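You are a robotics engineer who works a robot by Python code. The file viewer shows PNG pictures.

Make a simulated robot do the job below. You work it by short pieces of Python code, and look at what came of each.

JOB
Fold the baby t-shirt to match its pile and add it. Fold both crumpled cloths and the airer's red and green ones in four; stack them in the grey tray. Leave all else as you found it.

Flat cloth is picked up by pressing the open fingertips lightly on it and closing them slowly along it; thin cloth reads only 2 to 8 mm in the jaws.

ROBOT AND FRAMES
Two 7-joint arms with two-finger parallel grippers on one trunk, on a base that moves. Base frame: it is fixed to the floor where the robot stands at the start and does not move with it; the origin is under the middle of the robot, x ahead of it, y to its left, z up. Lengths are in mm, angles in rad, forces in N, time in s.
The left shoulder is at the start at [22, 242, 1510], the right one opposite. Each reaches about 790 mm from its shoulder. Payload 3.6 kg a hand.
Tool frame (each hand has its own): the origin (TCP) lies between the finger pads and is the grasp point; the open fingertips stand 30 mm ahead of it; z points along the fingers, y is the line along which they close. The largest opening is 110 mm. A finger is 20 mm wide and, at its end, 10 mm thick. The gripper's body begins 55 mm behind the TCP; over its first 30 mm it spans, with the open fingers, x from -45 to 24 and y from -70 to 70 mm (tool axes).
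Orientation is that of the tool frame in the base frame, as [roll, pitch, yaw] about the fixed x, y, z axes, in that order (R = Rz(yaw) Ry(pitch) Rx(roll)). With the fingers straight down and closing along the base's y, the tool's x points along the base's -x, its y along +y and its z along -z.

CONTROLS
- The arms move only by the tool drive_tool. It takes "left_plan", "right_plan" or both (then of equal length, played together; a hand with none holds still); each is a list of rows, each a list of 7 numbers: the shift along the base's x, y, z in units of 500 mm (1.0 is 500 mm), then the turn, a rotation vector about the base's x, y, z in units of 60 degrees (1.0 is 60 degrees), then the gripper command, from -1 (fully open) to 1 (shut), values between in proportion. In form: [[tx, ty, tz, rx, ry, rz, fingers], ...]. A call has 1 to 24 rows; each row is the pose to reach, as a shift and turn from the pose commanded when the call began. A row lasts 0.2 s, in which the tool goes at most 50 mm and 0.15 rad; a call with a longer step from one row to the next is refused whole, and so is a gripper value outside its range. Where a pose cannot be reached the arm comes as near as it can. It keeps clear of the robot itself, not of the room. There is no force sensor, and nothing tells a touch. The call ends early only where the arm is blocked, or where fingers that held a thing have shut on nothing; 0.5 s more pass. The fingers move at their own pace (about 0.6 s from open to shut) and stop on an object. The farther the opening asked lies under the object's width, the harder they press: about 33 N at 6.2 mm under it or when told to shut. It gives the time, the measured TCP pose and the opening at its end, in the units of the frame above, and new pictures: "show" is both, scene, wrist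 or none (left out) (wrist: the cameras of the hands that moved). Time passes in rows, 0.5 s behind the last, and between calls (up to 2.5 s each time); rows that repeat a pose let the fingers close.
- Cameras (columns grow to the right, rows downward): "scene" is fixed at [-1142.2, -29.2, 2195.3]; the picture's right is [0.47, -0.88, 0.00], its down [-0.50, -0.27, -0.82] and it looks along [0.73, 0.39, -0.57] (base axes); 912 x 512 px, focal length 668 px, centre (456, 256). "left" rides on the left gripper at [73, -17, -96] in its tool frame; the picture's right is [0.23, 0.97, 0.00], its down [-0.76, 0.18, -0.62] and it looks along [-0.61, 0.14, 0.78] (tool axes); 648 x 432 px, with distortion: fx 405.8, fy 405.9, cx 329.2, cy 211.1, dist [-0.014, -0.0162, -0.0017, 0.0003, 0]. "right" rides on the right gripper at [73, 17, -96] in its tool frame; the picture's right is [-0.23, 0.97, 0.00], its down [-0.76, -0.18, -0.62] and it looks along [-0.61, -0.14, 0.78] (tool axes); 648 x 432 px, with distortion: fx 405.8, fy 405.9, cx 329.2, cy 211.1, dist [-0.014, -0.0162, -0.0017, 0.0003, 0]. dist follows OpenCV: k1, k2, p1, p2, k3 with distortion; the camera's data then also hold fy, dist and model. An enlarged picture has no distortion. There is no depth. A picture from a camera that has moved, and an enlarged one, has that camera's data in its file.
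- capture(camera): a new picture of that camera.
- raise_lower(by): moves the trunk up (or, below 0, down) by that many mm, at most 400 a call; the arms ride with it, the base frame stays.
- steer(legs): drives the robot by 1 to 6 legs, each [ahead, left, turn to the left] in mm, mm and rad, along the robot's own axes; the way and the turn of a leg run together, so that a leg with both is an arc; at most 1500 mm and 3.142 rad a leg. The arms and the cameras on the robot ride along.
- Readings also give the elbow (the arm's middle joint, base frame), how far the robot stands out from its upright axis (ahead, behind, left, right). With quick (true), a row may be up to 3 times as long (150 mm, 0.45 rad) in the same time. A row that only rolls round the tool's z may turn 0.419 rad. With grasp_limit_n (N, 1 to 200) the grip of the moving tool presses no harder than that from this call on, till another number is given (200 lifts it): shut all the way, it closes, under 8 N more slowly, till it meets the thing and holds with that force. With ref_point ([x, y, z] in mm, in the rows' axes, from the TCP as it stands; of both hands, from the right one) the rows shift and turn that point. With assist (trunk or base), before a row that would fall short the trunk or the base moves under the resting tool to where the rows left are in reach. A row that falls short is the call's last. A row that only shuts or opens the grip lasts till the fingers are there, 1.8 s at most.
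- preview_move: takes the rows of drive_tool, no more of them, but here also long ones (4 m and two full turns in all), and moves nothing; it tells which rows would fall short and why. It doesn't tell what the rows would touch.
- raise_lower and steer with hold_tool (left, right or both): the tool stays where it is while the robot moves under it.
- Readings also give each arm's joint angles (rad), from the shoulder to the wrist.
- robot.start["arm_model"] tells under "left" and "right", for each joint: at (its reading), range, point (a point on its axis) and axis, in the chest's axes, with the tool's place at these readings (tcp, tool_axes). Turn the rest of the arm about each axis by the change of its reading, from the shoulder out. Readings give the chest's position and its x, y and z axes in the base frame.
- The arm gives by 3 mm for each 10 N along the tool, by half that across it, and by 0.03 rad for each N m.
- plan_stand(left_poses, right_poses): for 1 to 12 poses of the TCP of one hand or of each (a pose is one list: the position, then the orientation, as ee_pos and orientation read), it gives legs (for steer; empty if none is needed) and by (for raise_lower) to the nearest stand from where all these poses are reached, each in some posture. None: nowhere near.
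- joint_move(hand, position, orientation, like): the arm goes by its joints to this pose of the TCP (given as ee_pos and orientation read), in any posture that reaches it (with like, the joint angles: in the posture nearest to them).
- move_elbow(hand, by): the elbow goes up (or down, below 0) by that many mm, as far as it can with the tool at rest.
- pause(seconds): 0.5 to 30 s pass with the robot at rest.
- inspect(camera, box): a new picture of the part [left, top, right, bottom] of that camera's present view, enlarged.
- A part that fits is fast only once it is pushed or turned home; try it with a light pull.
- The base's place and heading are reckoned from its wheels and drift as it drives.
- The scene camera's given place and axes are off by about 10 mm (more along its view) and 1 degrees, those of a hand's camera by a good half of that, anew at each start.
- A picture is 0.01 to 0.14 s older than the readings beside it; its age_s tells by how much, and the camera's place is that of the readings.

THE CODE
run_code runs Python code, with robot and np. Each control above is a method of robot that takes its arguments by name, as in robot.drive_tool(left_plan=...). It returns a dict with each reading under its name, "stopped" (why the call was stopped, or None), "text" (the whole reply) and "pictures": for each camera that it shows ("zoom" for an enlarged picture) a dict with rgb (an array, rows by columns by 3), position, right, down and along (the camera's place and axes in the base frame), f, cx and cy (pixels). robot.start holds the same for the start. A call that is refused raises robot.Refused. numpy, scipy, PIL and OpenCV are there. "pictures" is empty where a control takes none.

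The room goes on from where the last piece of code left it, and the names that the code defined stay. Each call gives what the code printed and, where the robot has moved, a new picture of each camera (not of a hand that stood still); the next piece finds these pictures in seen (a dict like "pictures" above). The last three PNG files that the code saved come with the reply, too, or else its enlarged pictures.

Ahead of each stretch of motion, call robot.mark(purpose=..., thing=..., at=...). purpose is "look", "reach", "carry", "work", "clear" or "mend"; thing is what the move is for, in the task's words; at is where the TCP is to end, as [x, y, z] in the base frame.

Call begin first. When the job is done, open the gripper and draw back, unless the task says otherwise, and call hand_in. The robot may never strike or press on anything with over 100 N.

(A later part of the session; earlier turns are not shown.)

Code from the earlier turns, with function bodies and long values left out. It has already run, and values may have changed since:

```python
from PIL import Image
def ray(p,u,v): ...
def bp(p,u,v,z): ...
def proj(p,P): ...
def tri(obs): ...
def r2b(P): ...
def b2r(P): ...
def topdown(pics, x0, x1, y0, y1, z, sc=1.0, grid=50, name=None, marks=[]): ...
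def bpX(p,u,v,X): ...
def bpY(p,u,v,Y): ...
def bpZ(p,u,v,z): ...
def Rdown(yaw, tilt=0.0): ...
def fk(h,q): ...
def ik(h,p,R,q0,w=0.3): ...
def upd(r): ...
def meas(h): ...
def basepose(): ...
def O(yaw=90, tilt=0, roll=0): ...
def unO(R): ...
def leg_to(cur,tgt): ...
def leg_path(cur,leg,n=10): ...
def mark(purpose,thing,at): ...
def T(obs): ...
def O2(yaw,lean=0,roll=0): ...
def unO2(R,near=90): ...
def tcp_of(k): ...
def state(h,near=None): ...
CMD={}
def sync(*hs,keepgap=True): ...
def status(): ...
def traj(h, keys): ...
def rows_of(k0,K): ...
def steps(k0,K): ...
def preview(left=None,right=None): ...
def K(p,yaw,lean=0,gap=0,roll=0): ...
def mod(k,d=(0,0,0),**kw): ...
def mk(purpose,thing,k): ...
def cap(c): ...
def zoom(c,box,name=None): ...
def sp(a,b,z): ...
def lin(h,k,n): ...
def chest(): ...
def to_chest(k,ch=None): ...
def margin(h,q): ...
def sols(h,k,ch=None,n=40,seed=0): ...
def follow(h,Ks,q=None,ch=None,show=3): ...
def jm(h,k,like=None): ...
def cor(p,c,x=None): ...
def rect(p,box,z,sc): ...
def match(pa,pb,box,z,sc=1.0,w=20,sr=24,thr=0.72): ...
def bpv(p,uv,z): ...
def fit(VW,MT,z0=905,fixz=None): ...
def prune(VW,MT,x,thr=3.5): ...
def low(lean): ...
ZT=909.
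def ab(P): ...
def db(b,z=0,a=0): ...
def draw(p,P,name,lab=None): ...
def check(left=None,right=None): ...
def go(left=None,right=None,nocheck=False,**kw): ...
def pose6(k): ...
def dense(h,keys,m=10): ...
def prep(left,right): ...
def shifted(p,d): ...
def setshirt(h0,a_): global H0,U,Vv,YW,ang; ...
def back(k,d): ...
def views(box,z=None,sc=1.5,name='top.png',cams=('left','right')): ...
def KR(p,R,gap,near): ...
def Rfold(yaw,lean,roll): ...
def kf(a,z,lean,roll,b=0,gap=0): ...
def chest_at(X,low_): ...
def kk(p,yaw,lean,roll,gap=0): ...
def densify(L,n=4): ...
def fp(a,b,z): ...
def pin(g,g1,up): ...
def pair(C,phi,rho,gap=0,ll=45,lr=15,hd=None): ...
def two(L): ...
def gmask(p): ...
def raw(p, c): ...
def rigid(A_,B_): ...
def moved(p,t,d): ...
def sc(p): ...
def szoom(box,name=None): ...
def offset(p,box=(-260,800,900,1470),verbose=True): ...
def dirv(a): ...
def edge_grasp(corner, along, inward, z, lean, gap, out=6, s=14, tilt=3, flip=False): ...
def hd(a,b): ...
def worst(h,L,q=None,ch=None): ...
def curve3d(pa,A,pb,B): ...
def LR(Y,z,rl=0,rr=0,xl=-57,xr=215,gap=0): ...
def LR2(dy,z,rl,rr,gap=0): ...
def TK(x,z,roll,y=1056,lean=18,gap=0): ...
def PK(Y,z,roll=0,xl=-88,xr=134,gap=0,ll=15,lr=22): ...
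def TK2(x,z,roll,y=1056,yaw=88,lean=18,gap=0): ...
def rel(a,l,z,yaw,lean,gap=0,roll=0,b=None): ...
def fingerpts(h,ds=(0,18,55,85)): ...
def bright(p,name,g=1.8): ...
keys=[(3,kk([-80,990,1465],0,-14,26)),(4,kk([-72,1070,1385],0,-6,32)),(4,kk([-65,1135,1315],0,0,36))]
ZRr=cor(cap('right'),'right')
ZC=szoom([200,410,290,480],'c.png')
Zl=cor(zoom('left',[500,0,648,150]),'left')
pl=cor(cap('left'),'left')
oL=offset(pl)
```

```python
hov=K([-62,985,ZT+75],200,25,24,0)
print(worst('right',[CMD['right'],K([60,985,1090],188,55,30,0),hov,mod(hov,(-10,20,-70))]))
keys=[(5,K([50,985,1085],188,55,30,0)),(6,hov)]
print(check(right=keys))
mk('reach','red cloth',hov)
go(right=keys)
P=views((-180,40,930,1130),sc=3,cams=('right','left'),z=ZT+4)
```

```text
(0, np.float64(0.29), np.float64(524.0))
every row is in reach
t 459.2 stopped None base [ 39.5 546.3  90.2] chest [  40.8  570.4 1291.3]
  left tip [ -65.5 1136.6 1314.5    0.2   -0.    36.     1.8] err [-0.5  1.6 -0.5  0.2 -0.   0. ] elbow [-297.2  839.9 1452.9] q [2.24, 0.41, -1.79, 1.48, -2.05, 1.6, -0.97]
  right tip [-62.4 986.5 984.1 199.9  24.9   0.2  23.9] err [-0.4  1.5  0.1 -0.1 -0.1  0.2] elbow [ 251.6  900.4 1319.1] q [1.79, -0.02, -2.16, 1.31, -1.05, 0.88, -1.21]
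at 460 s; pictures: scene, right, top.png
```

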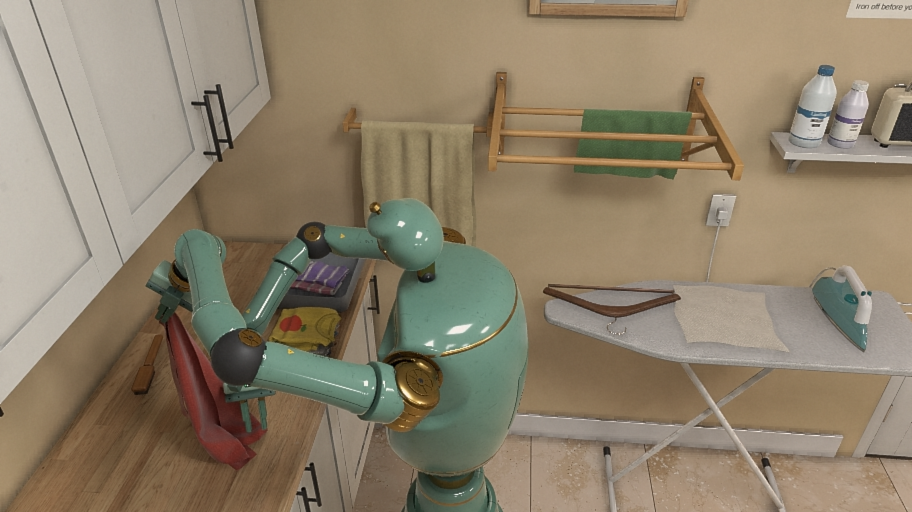

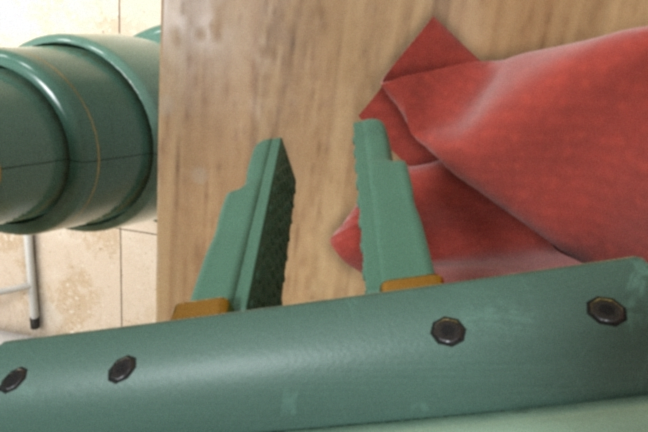

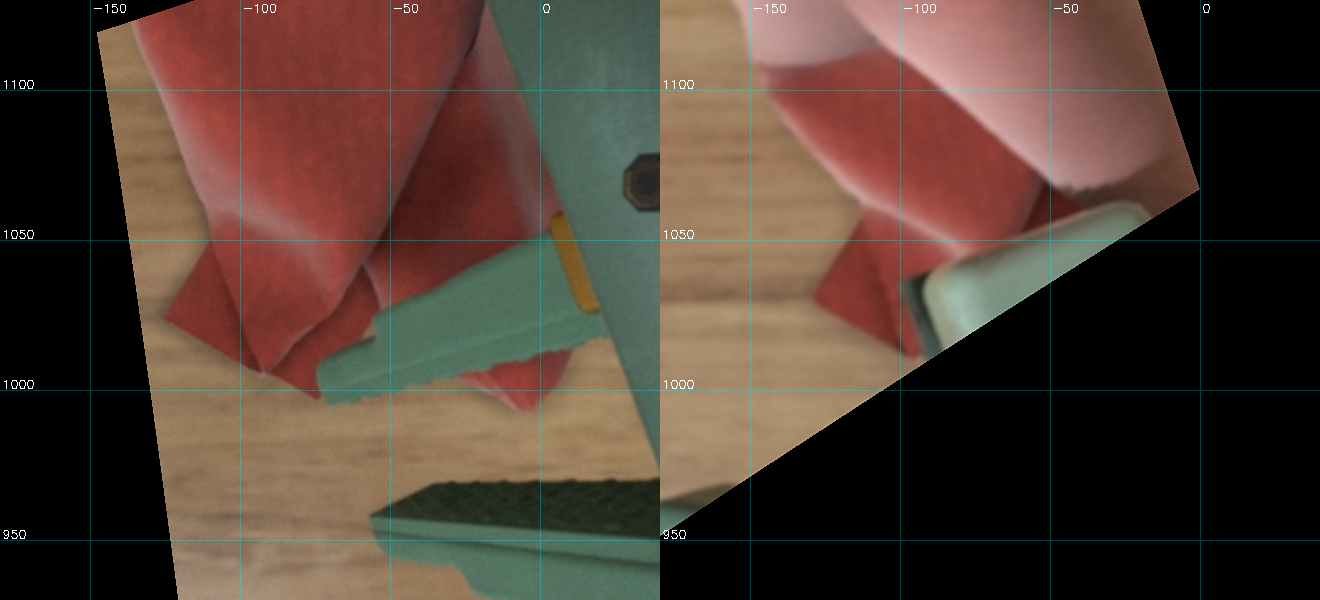

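```python
g,n=edge_grasp(np.array([-74.,997.]),207,-1,ZT-2.5,22,24,out=6,s=-4)
print(g,n)
mk('reach','red cloth',g)
go(right=[(3,mod(g,(2,-5,22))),(4,g)])
a=zoom('right',[230,40,470,200],'b.png')
g2=mod(g,4*n+np.array([0,0,-0.5]),gap=0)
mk('work','red cloth',g2)
go(right=[(5,g2),(1,mod(g2,(0,0,1.5)))])
a=zoom('right',[230,40,470,200],'a.png')
```

```text
[ -81.4 1000.   910.2  208.2   22.    -3.2   24. ] [-0.5  0.9 -0. ]
t 461.5 stopped None base [ 39.6 546.3  90.2] chest [  41.1  569.4 1291.4]
  left tip [ -64.5 1135.9 1315.     0.2   -0.    36.     1.8] err [ 0.5  0.9  0.   0.2 -0.   0. ] elbow [-297.2  839.9 1452.9] q [2.24, 0.41, -1.79, 1.48, -2.05, 1.6, -0.97]
  right tip [ -81.  1001.   913.   208.3   22.    -3.3   23.9] err [ 0.4  1.1  2.8  0.1  0.  -0.1] elbow [ 210.3  893.2 1257.9] q [1.59, -0.16, -2.19, 1.02, -1.11, 0.92, -1.43]
t 468.0 stopped None base [ 39.5 546.3  90.2] chest [  40.9  569.7 1291.2]
  left tip [ -64.7 1136.1 1314.8    0.2   -0.    36.     1.8] err [ 0.3  1.1 -0.2  0.2 -0.   0. ] elbow [-297.2  839.9 1452.9] q [2.24, 0.41, -1.79, 1.48, -2.05, 1.6, -0.97]
  right tip [ -82.7 1005.3  913.7  208.2   22.2   -3.5    2.1] err [ 0.5  1.7  2.4  0.   0.3 -0.2] elbow [ 207.6  892.  1256. ] q [1.58, -0.16, -2.19, 0.99, -1.11, 0.93, -1.45]
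at 468 s; pictures: scene, right, b.png, a.png
```

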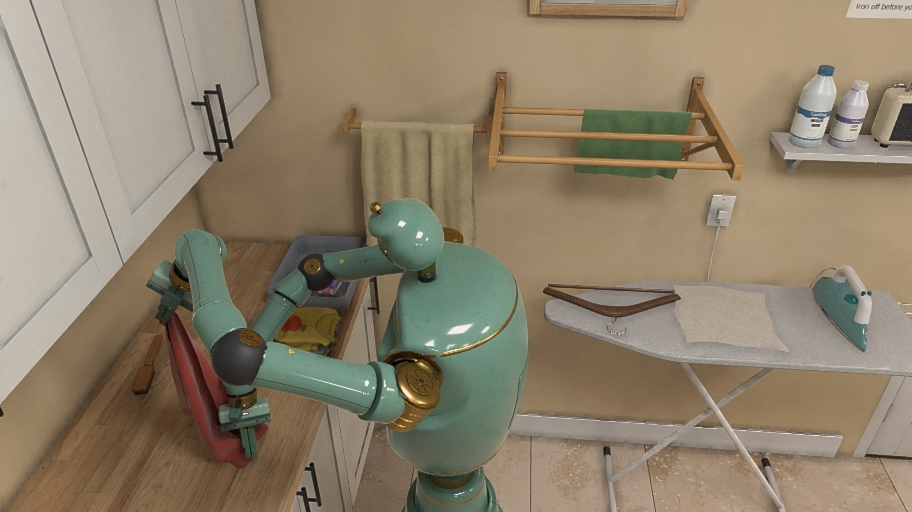

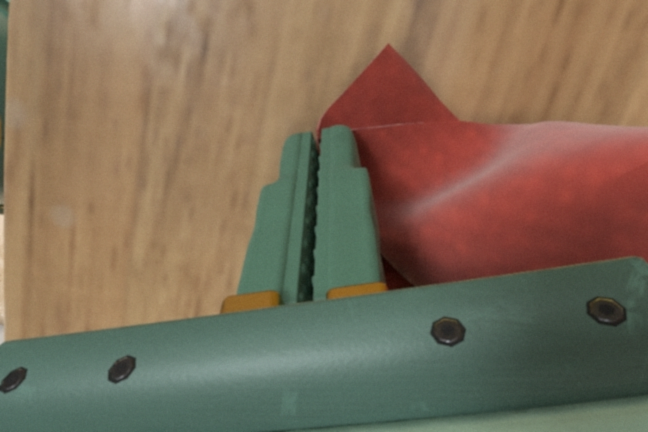

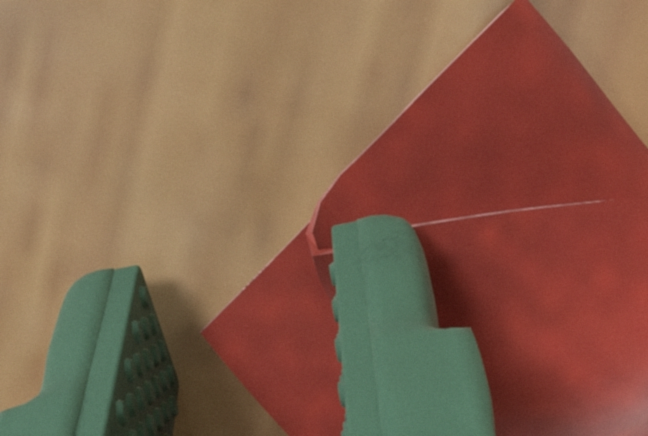

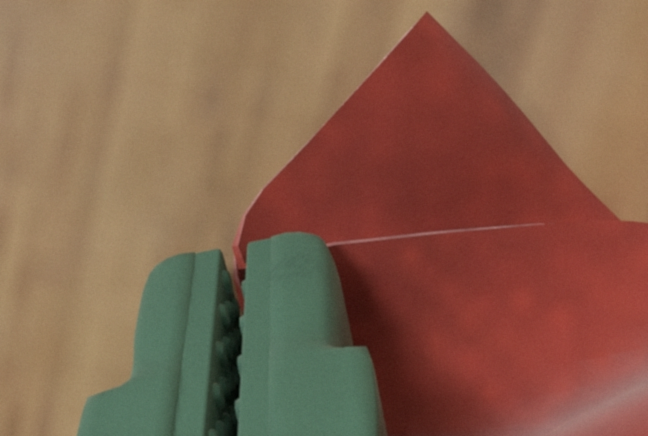

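```python
r=[(4,K([-30,990,ZT+90],200,26,0,0)),(4,K([90,975,ZT+215],190,32,0,0)),(5,K([195,965,ZT+295],182,35,0,0))]
l=[(4,kk([-150,1085,ZT+370],0,8,26)),(4,kk([-250,1015,ZT+325],0,18,12)),(5,kk([-325,965,ZT+295],0,25,0))]
print(check(l,r),worst('right',[CMD['right']]+[k for n,k in r]))
mk('work','red cloth',r[-1][1])
go(l,r)
ZC=szoom([130,250,380,512],'c.png'); bright(ZC,'c.png',1.3)
```

```text
every row is in reach (0, np.float64(0.23), np.float64(516.0))
t 471.3 stopped None base [ 39.5 546.3  90.2] chest [  40.8  570.2 1291.8]
  left tip [-325.   967.1 1203.6    0.1   25.     0.1    1.8] err [ 0.   2.1 -0.4  0.1  0.   0.1] elbow [-492.2  693.7 1340. ] q [2.15, 1.28, -1.84, 1.66, -1.65, 1.96, -1.79]
  right tip [ 194.9  966.1 1204.1  182.    35.    -0.1    1.8] err [-0.1  1.1  0.1  0.   0.  -0.1] elbow [ 515.4  757.5 1415. ] q [2.36, 0.92, -2.19, 1.92, -1.02, 1.19, -1.27]
at 472 s; pictures: scene, right, left, c.png
```

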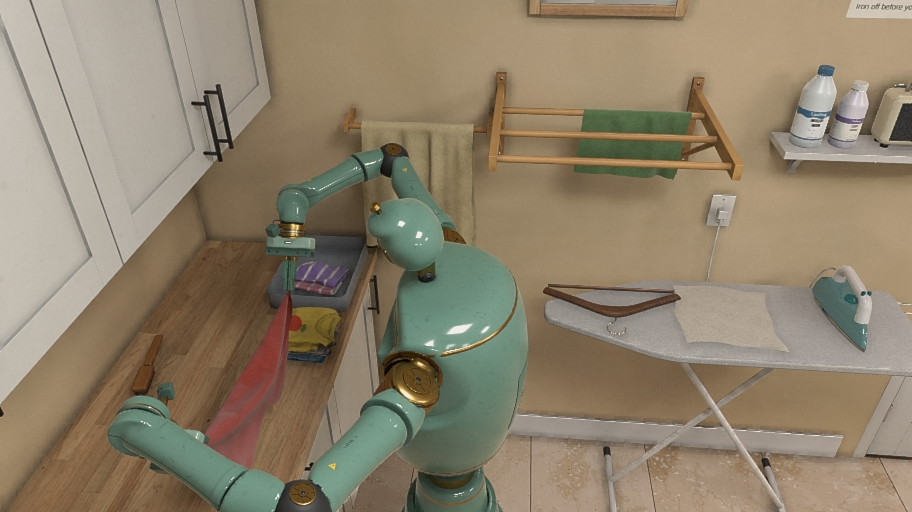

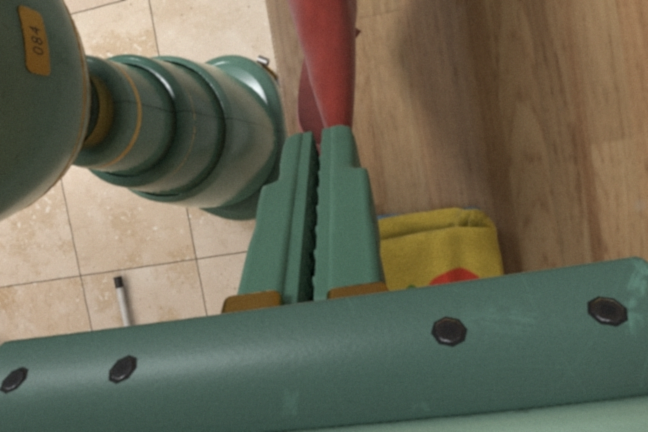

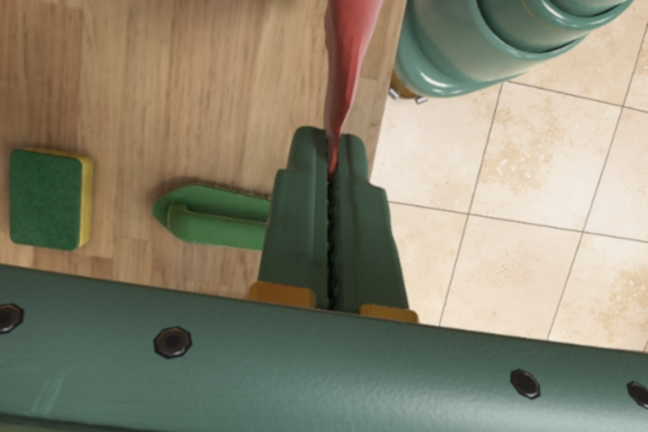

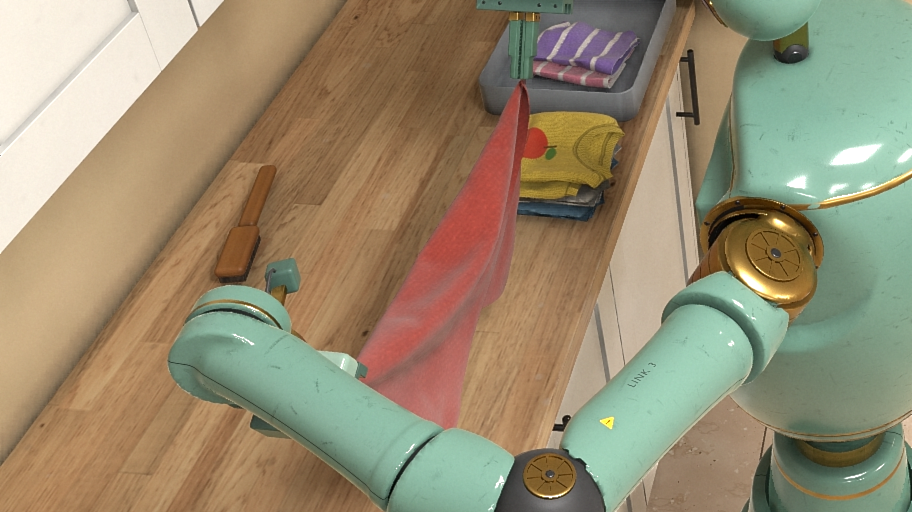

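```python
pts=[(3,945,272,0),(2,990,245,0),(3,1070,170,0),(3,1145,85,5),(4,1195,24,10)]
r=[(n,kk([195,Y,ZT+z],182,35-15*i/4,-ro)) for i,(n,Y,z,ro) in enumerate(pts)]
ptl=[(3,945,275,0),(2,990,250,0),(3,1060,195,0),(3,1120,140,5),(4,1150,110,10)]
l=[(n,kk([-325+3*i,Y,ZT+z],0,22,ro)) for i,(n,Y,z,ro) in enumerate(ptl)]
print(check(l,r),worst('right',[CMD['right']]+[k for n,k in r]))
mk('work','red cloth',r[-1][1])
go(l,r)
P=views((-400,260,880,1280),sc=0.95,cams=('left','right','scene'))
```

```text
every row is in reach (0, np.float64(0.34), np.float64(526.0))
t 476.6 stopped None base [ 39.5 546.3  90.2] chest [  40.9  570.6 1292.2]
  left tip [-313.1 1152.3 1018.2   -3.7   21.5   10.5    1.8] err [-0.1  2.3 -0.8  0.3 -0.2 -0.2] elbow [-398.2  833.1 1276. ] q [1.6, 0.77, -1.79, 0.9, -1.44, 1.39, -2.0]
  right tip [ 194.7 1196.4  932.9  185.4   19.9  -10.4    1.8] err [-0.3  1.4 -0.1 -0.2  0.2  0.2] elbow [ 322.2  895.5 1235.8] q [1.51, 0.21, -2.1, 0.54, -1.08, 1.12, -1.83]
at 477 s; pictures: scene, right, left, top.png
```

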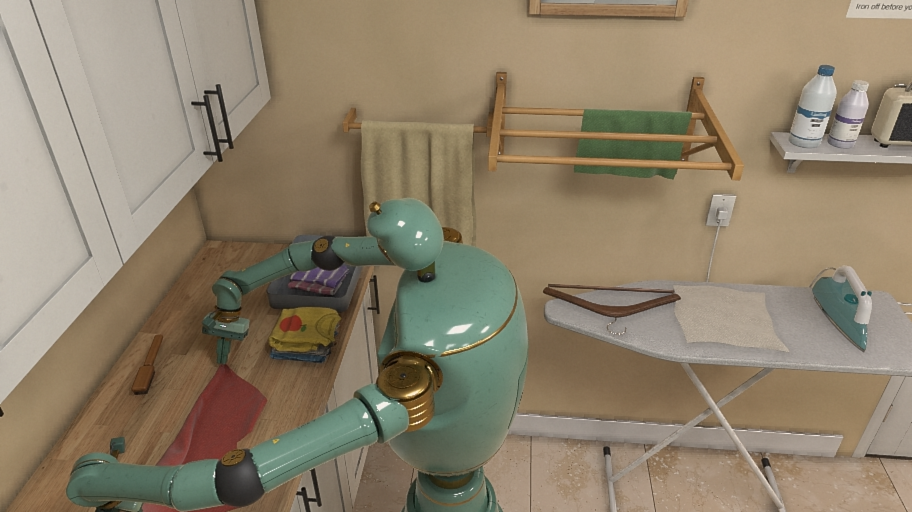

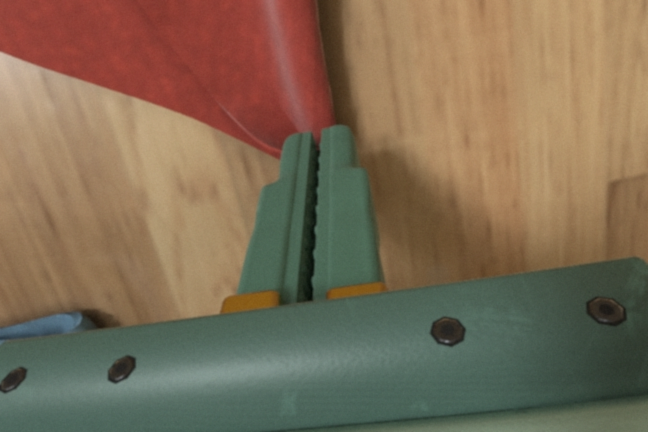

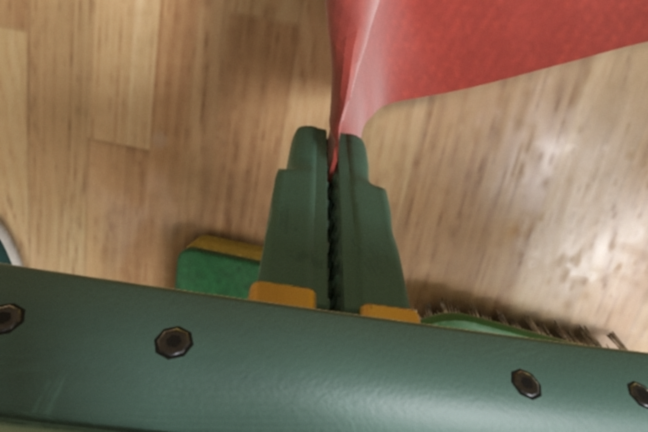

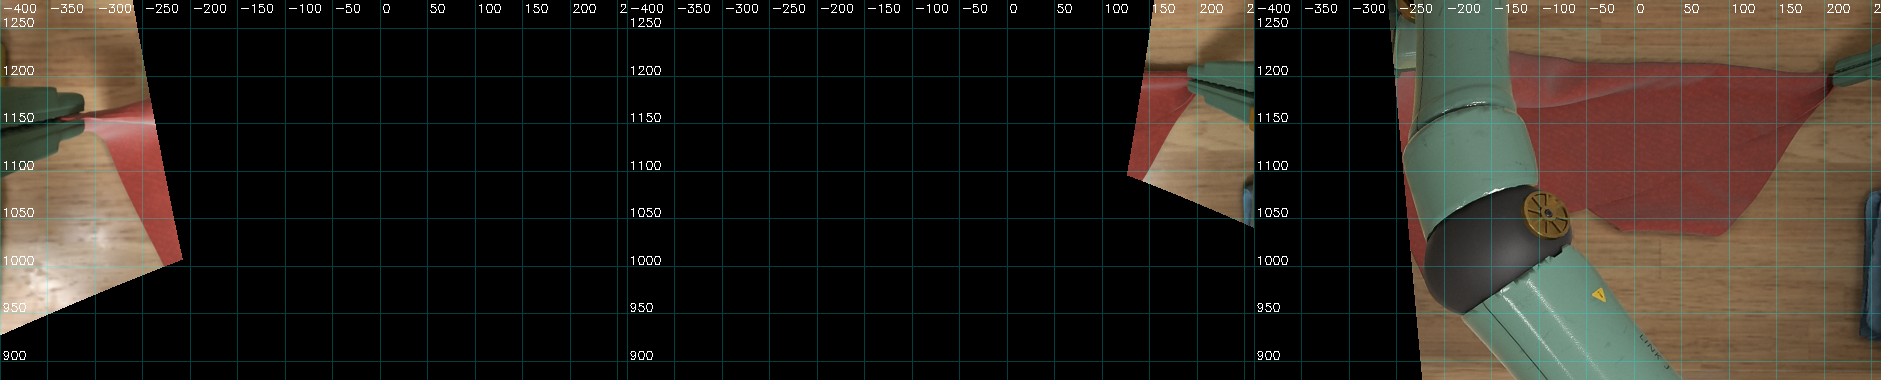

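```python
ZC=szoom([200,370,290,450],'c.png'); bright(ZC,'c.png',1.5)
```

```text
at 477 s; pictures: c.png
```

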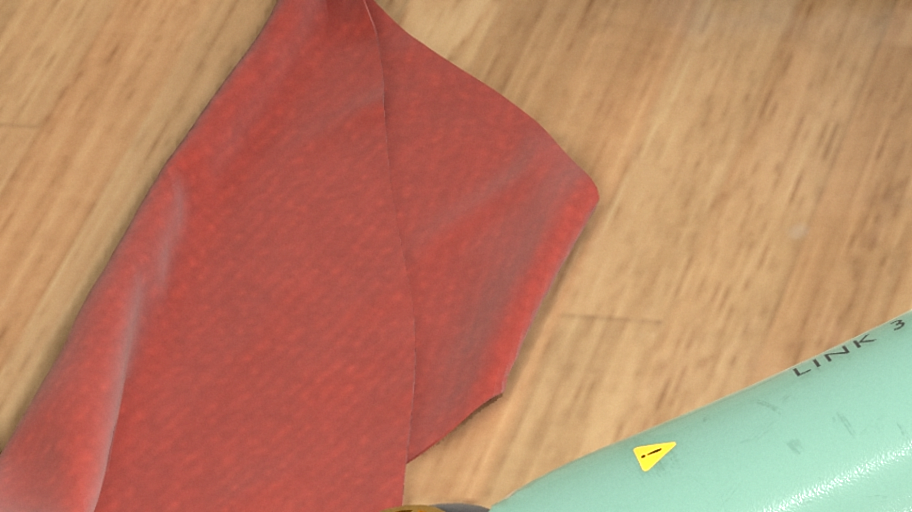

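```python
r=[(8,kk([195,1292,ZT+32],182,15,-40))]; l=[(8,kk([-305,1235,ZT+115],0,18,33))]
print(check(l,r),worst('right',[CMD['right']]+[k for n,k in r]))
mk('mend','red cloth',r[-1][1])
go(l,r)
ZC=szoom([160,355,280,455],'c.png'); bright(ZC,'c.png',1.5)
```

```text
every row is in reach (0, np.float64(0.41), np.float64(327.0))
t 479.1 stopped None base [ 39.5 546.3  90.2] chest [  41.   570.5 1292.2]
  left tip [-304.9 1237.1 1023.2   -9.9   15.    34.2    1.8] err [ 0.1  2.1 -0.8  0.1 -0.  -0.1] elbow [-386.8  838.8 1255. ] q [1.51, 0.73, -1.66, 0.89, -1.46, 0.92, -1.91]
  right tip [ 195.1 1293.2  940.3  191.6   11.5  -41.     1.8] err [ 0.1  1.2 -0.7 -0.2  0.1 -0. ] elbow [ 299.6  891.  1206.2] q [1.4, 0.14, -1.99, 0.42, -1.12, 0.53, -1.76]
at 479 s; pictures: scene, right, left, c.png
```

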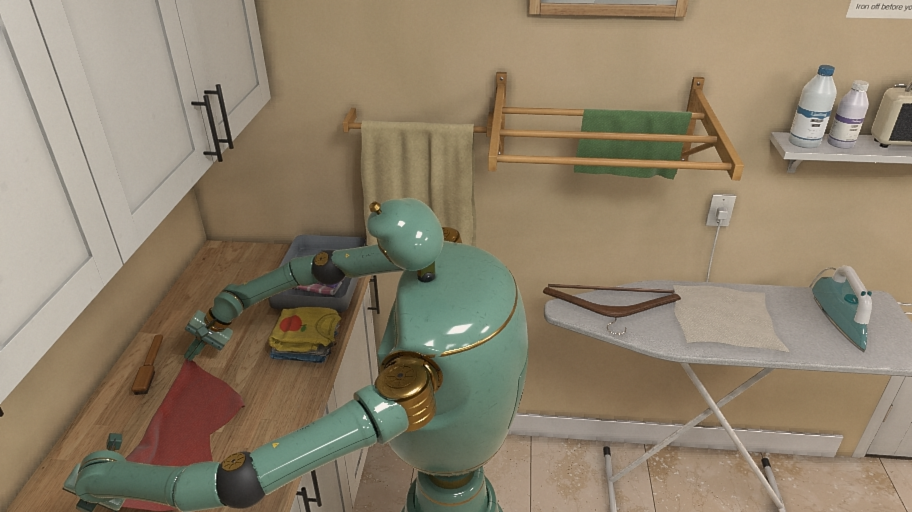

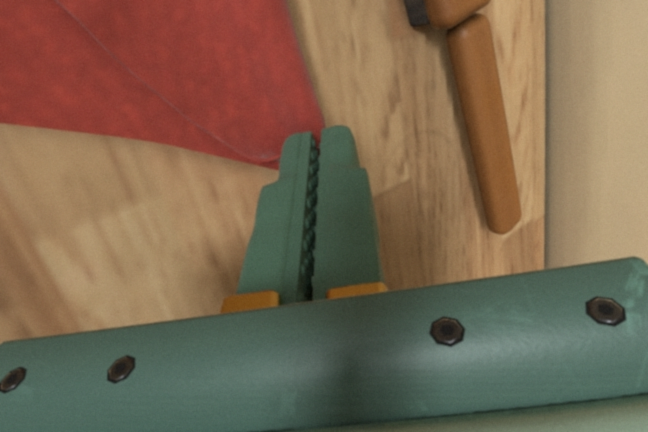

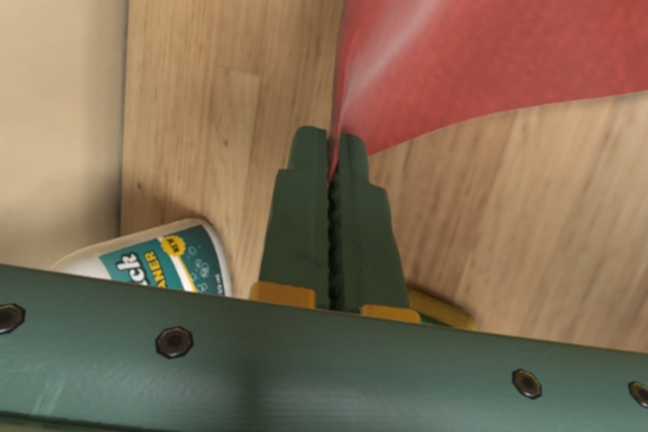

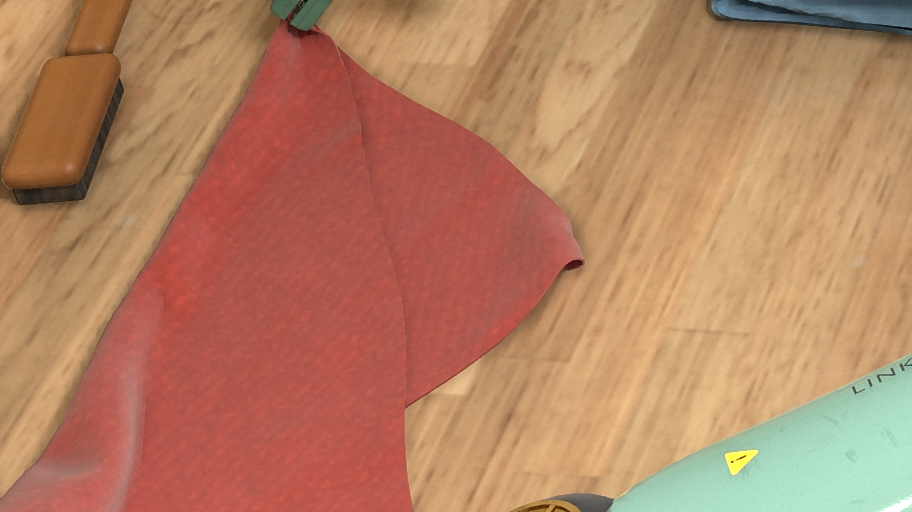

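```python
r=[(4,kk([183,1318,ZT+48],182,13,-48))]; l=[(4,kk([-312,1250,ZT+120],0,18,37))]
print(check(l,r),worst('right',[CMD['right']]+[k for n,k in r]))
mk('mend','red cloth',r[-1][1])
go(l,r)
ZC=szoom([160,355,280,455],'c.png'); bright(ZC,'c.png',1.5)
P=views((-150,250,1000,1350),sc=2,cams=('scene',))
```

```text
every row is in reach (0, np.float64(0.2), np.float64(303.0))
t 482.1 stopped None base [ 39.5 546.3  90.2] chest [  40.7  570.6 1291.9]
  left tip [-312.1 1252.9 1028.2  -11.    14.2   38.2    1.8] err [-0.1  2.9 -0.8  0.1 -0.1 -0.2] elbow [-382.4  841.5 1249. ] q [1.48, 0.71, -1.61, 0.82, -1.43, 0.87, -1.98]
  right tip [ 182.1 1317.1  956.9  191.6    8.4  -48.6    1.8] err [-0.9 -0.9 -0.1 -0.1 -0.2  0.2] elbow [ 271.2  883.2 1181.9] q [1.23, 0.04, -0.91, 0.3, -2.25, 0.59, -1.78]
at 482 s; pictures: scene, right, left, c.png, top.png
```

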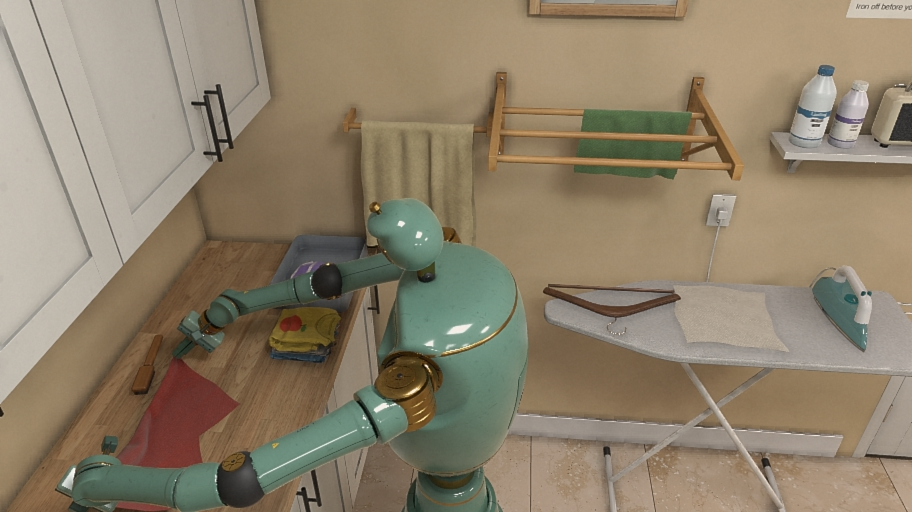

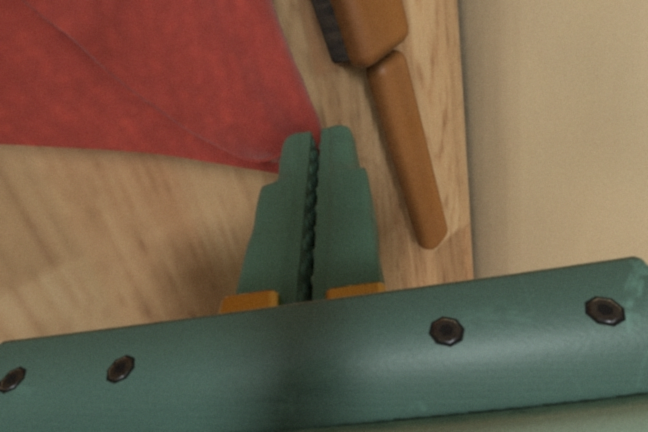

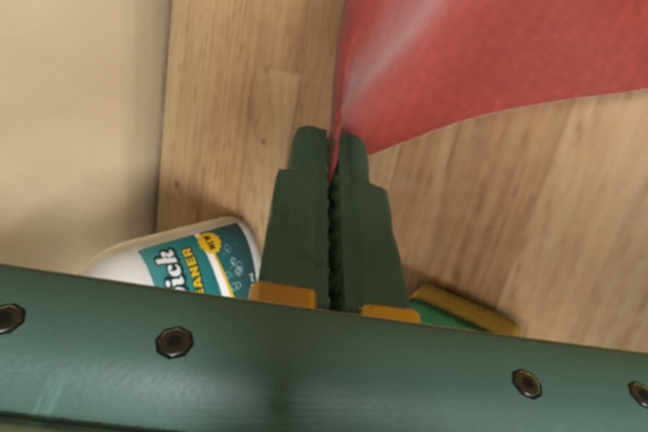

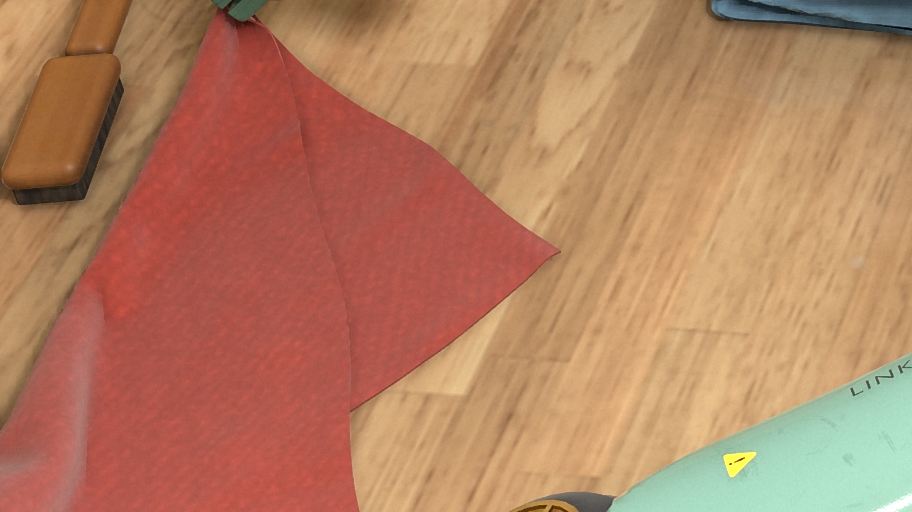

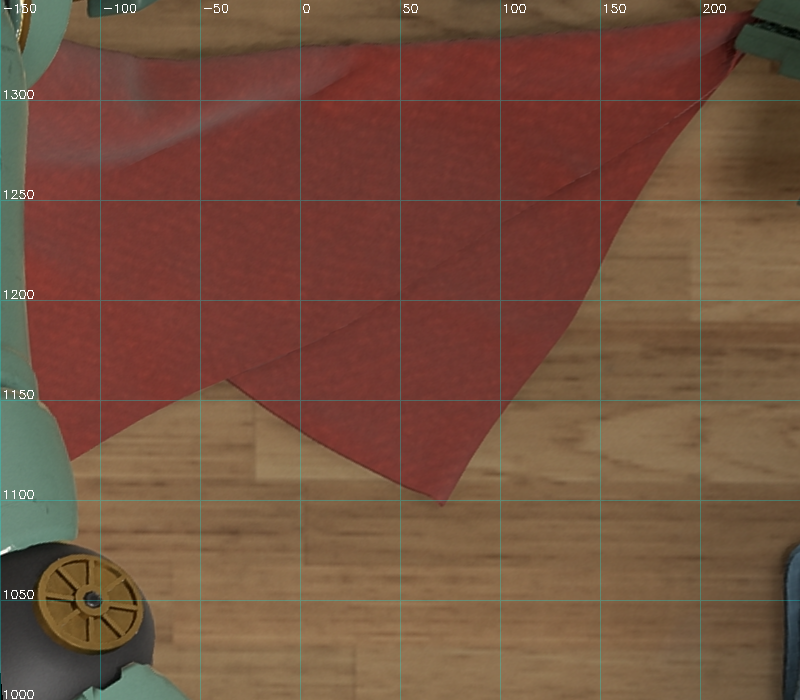

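```python
r0=CMD['right'].copy(); r1=mod(r0,(-3,-6,-8),gap=22); r2=mod(back(r1,40),(0,0,12))
hov=K([62,1092,ZT+70],152,15,28,0)
keys=[(3,r1),(3,r2),(9,hov)]
print(check(right=keys))
mk('reach','red cloth',hov)
go(right=keys)
P=views((-40,160,1020,1200),sc=3,cams=('right','scene'),z=ZT+3)
```

```text
right hand would fall short: row 1 (row 1: the arm is stretched; short by 6.0 mm and 0.0 rad; another posture of the arm reaches the last pose; with assist the robot looks for a place from which the rows are in reach)
Traceback (most recent call last):
  File "code193", line 6, in <module>
    go(right=keys)
    ~~^^^^^^^^^^^^
  File "code33", line 10, in go
    if 'every row is in reach' not in t: raise RuntimeError('not run: '+t)
                                         ^^^^^^^^^^^^^^^^^^^^^^^^^^^^^^^^^
RuntimeError: not run: right hand would fall short: row 1 (row 1: the arm is stretched; short by 6.0 mm and 0.0 rad; another posture of the arm reaches the last pose; with assist the robot looks for a place from which the rows are in reach)
at 482 s; pictures: scene
```

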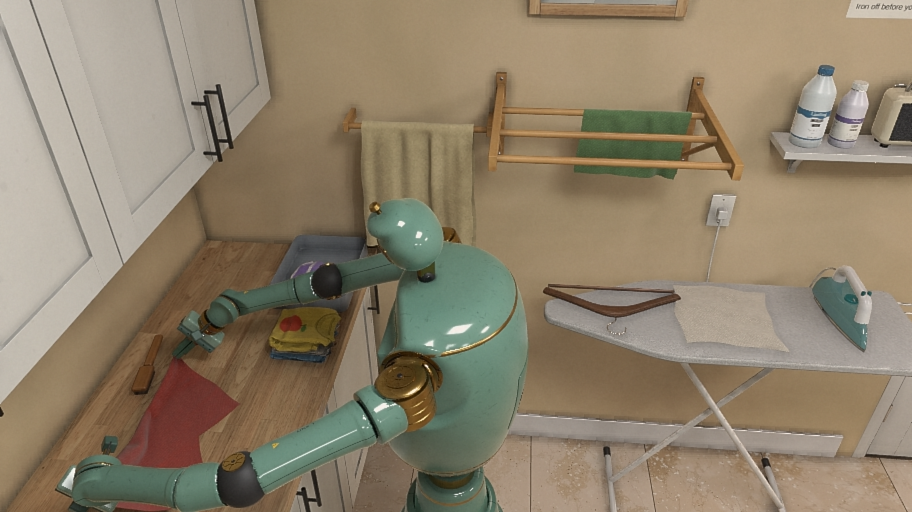

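```python
r1=mod(r0,(0,-20,0),gap=22); r2=mod(back(r1,40),(0,0,12))
keys=[(2,r1),(3,r2),(9,hov)]
t=check(right=keys); print(t)
go(right=keys,nocheck=('row 1 ' in t or 'row 1:' in t) and 'row 1,' not in t)
P=views((-40,160,1020,1200),sc=3,cams=('right','scene'),z=ZT+3)
```

```text
every row is in reach
t 485.8 stopped None base [ 39.5 546.3  90.2] chest [  41.1  570.6 1291.7]
  left tip [-311.7 1252.1 1028.1  -11.    14.2   38.2    1.8] err [ 0.3  2.1 -0.9  0.1 -0.1 -0.2] elbow [-382.4  841.5 1249. ] q [1.48, 0.71, -1.61, 0.83, -1.43, 0.87, -1.98]
  right tip [  61.9 1093.3  978.2  152.    14.9    0.2   26.8] err [-0.1  1.3 -0.8 -0.  -0.1  0.2] elbow [ 334.5  881.4 1187.9] q [1.28, 0.26, -1.31, 1.28, -2.41, 1.63, -0.6]
at 486 s; pictures: scene, right, top.png
```

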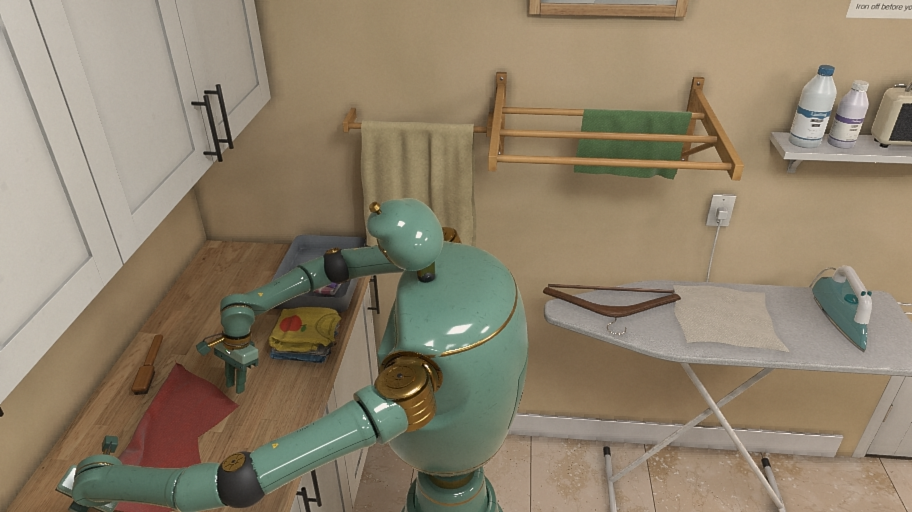

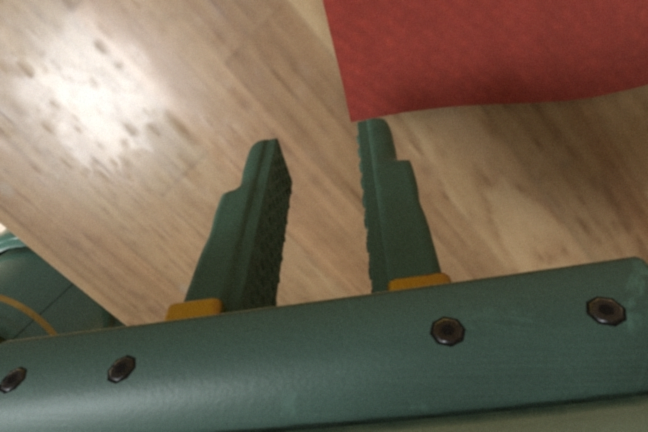

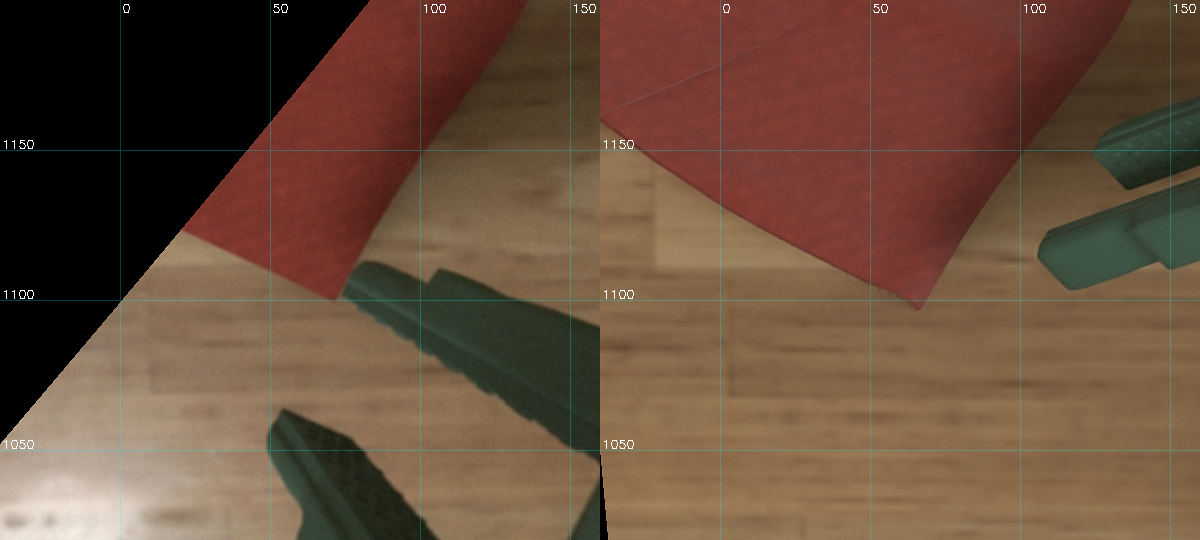

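```python
g,n=edge_grasp(np.array([72.,1100.]),155,-1,ZT-2,15,27,out=6,s=6)
print(g,n)
mk('reach','red cloth',g)
go(right=[(3,mod(g,(2,-2,22))),(4,g)])
g2=mod(g,8*n+np.array([0,0,-0.5]),gap=0)
mk('work','red cloth',g2)
go(right=[(5,g2),(1,mod(g2,(0,0,2)))])
a=zoom('right',[230,40,470,200],'a.png')
```

```text
[  61.  1113.4  909.6  155.8   15.    -3.1   27. ] [ 0.4  0.9 -0. ]
t 487.4 stopped None base [ 39.6 546.3  90.2] chest [  41.   569.9 1291.8]
  left tip [-311.9 1251.7 1028.6  -11.    14.2   38.2    1.8] err [ 0.1  1.7 -0.4  0.1 -0.1 -0.2] elbow [-382.4  841.5 1249. ] q [1.48, 0.71, -1.61, 0.83, -1.43, 0.87, -1.98]
  right tip [  61.1 1115.1  911.2  155.6   15.1   -2.9   26.8] err [ 0.2  1.7  1.6 -0.2  0.1  0.2] elbow [ 307.8  874.5 1162. ] q [1.19, 0.17, -1.33, 1.06, -2.42, 1.44, -0.7]
t 489.4 stopped None base [ 39.5 546.3  90.2] chest [  40.9  570.5 1291.6]
  left tip [-311.9 1252.1 1028.2  -11.    14.2   38.2    1.8] err [ 0.1  2.1 -0.8  0.1 -0.1 -0.2] elbow [-382.4  841.5 1249. ] q [1.48, 0.71, -1.61, 0.83, -1.43, 0.87, -1.98]
  right tip [  64.2 1122.2  911.7  155.8   15.    -3.1    2.1] err [-0.1  1.6  0.6 -0.   0.   0. ] elbow [ 304.2  875.9 1164.1] q [1.2, 0.16, -1.33, 1.02, -2.4, 1.44, -0.73]
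at 489 s; pictures: scene, right, a.png
```

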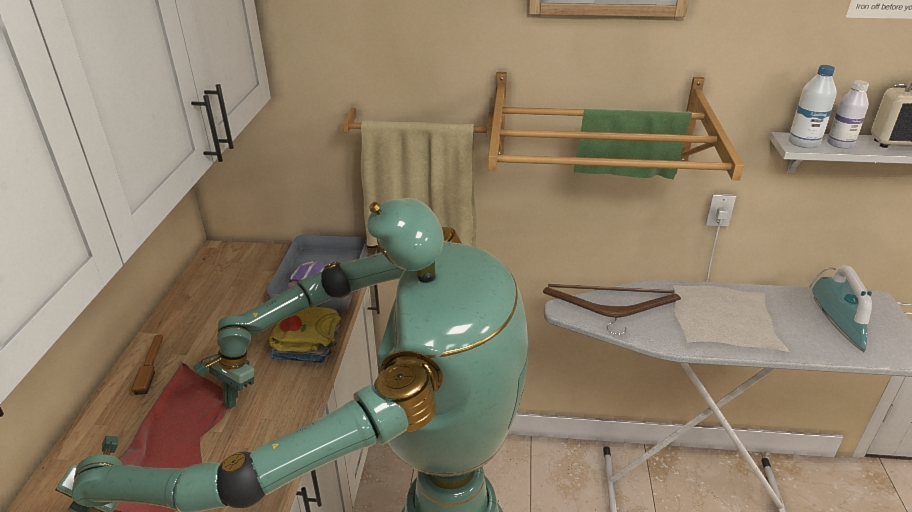

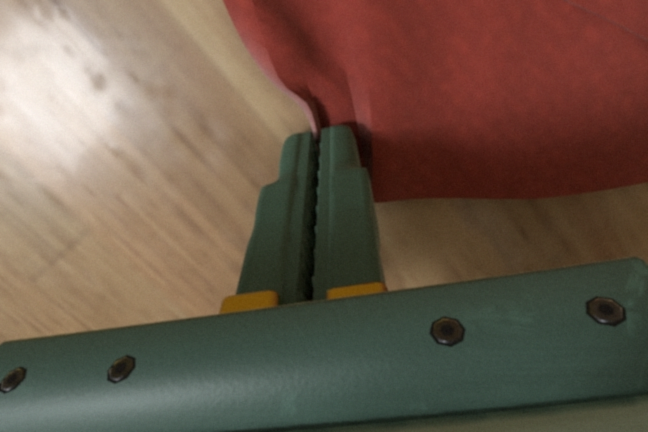

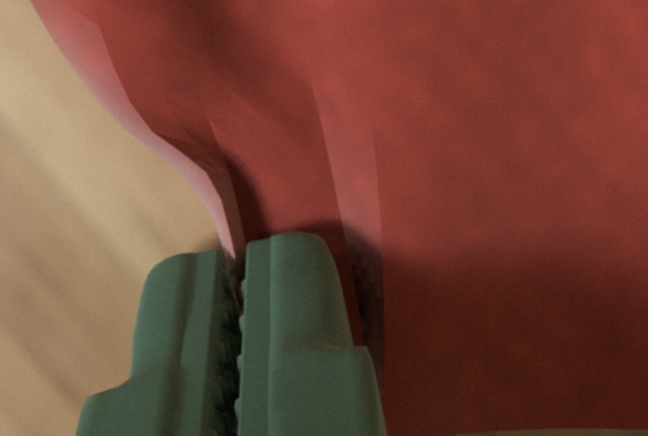

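```python
r0=CMD['right'].copy(); l0=CMD['left'].copy()
r1=K([60,1005,ZT+10],155,15,0,-3); l1=kk([-320,1135,ZT+120],0,20,12)
mark('mend','red cloth',[170,1190,ZT+30])
r=[(7,r1),(3,mod(r1,(0,0,4),gap=22)),(3,mod(r1,(6,6,50),gap=24)),(6,K([175,1165,ZT+85],140,22,28,0))]
l=[(7,l1),(12,mod(l1,(0,-1,1)))]
print(check(l,r))
go(l,r)
P=views((-300,260,880,1280),sc=1.5,cams=('right','scene'),z=ZT+4)
```

```text
every row is in reach
t 494.3 stopped None base [ 39.5 546.3  90.2] chest [  40.8  570.  1292.3]
  left tip [-319.9 1135.9 1029.3   -4.3   19.8   12.8    1.8] err [ 0.1  1.9 -0.7  0.   0.3  0.1] elbow [-424.3  809.6 1284. ] q [1.63, 0.89, -1.78, 1.1, -1.51, 1.33, -1.89]
  right tip [ 175.1 1166.5  993.9  139.9   22.     0.    28.3] err [ 0.1  1.5 -0.1 -0.1  0.   0. ] elbow [ 392.4  868.8 1199.1] q [1.29, 0.45, -1.24, 1.16, -2.26, 1.46, -0.65]
at 494 s; pictures: scene, right, left, top.png
```

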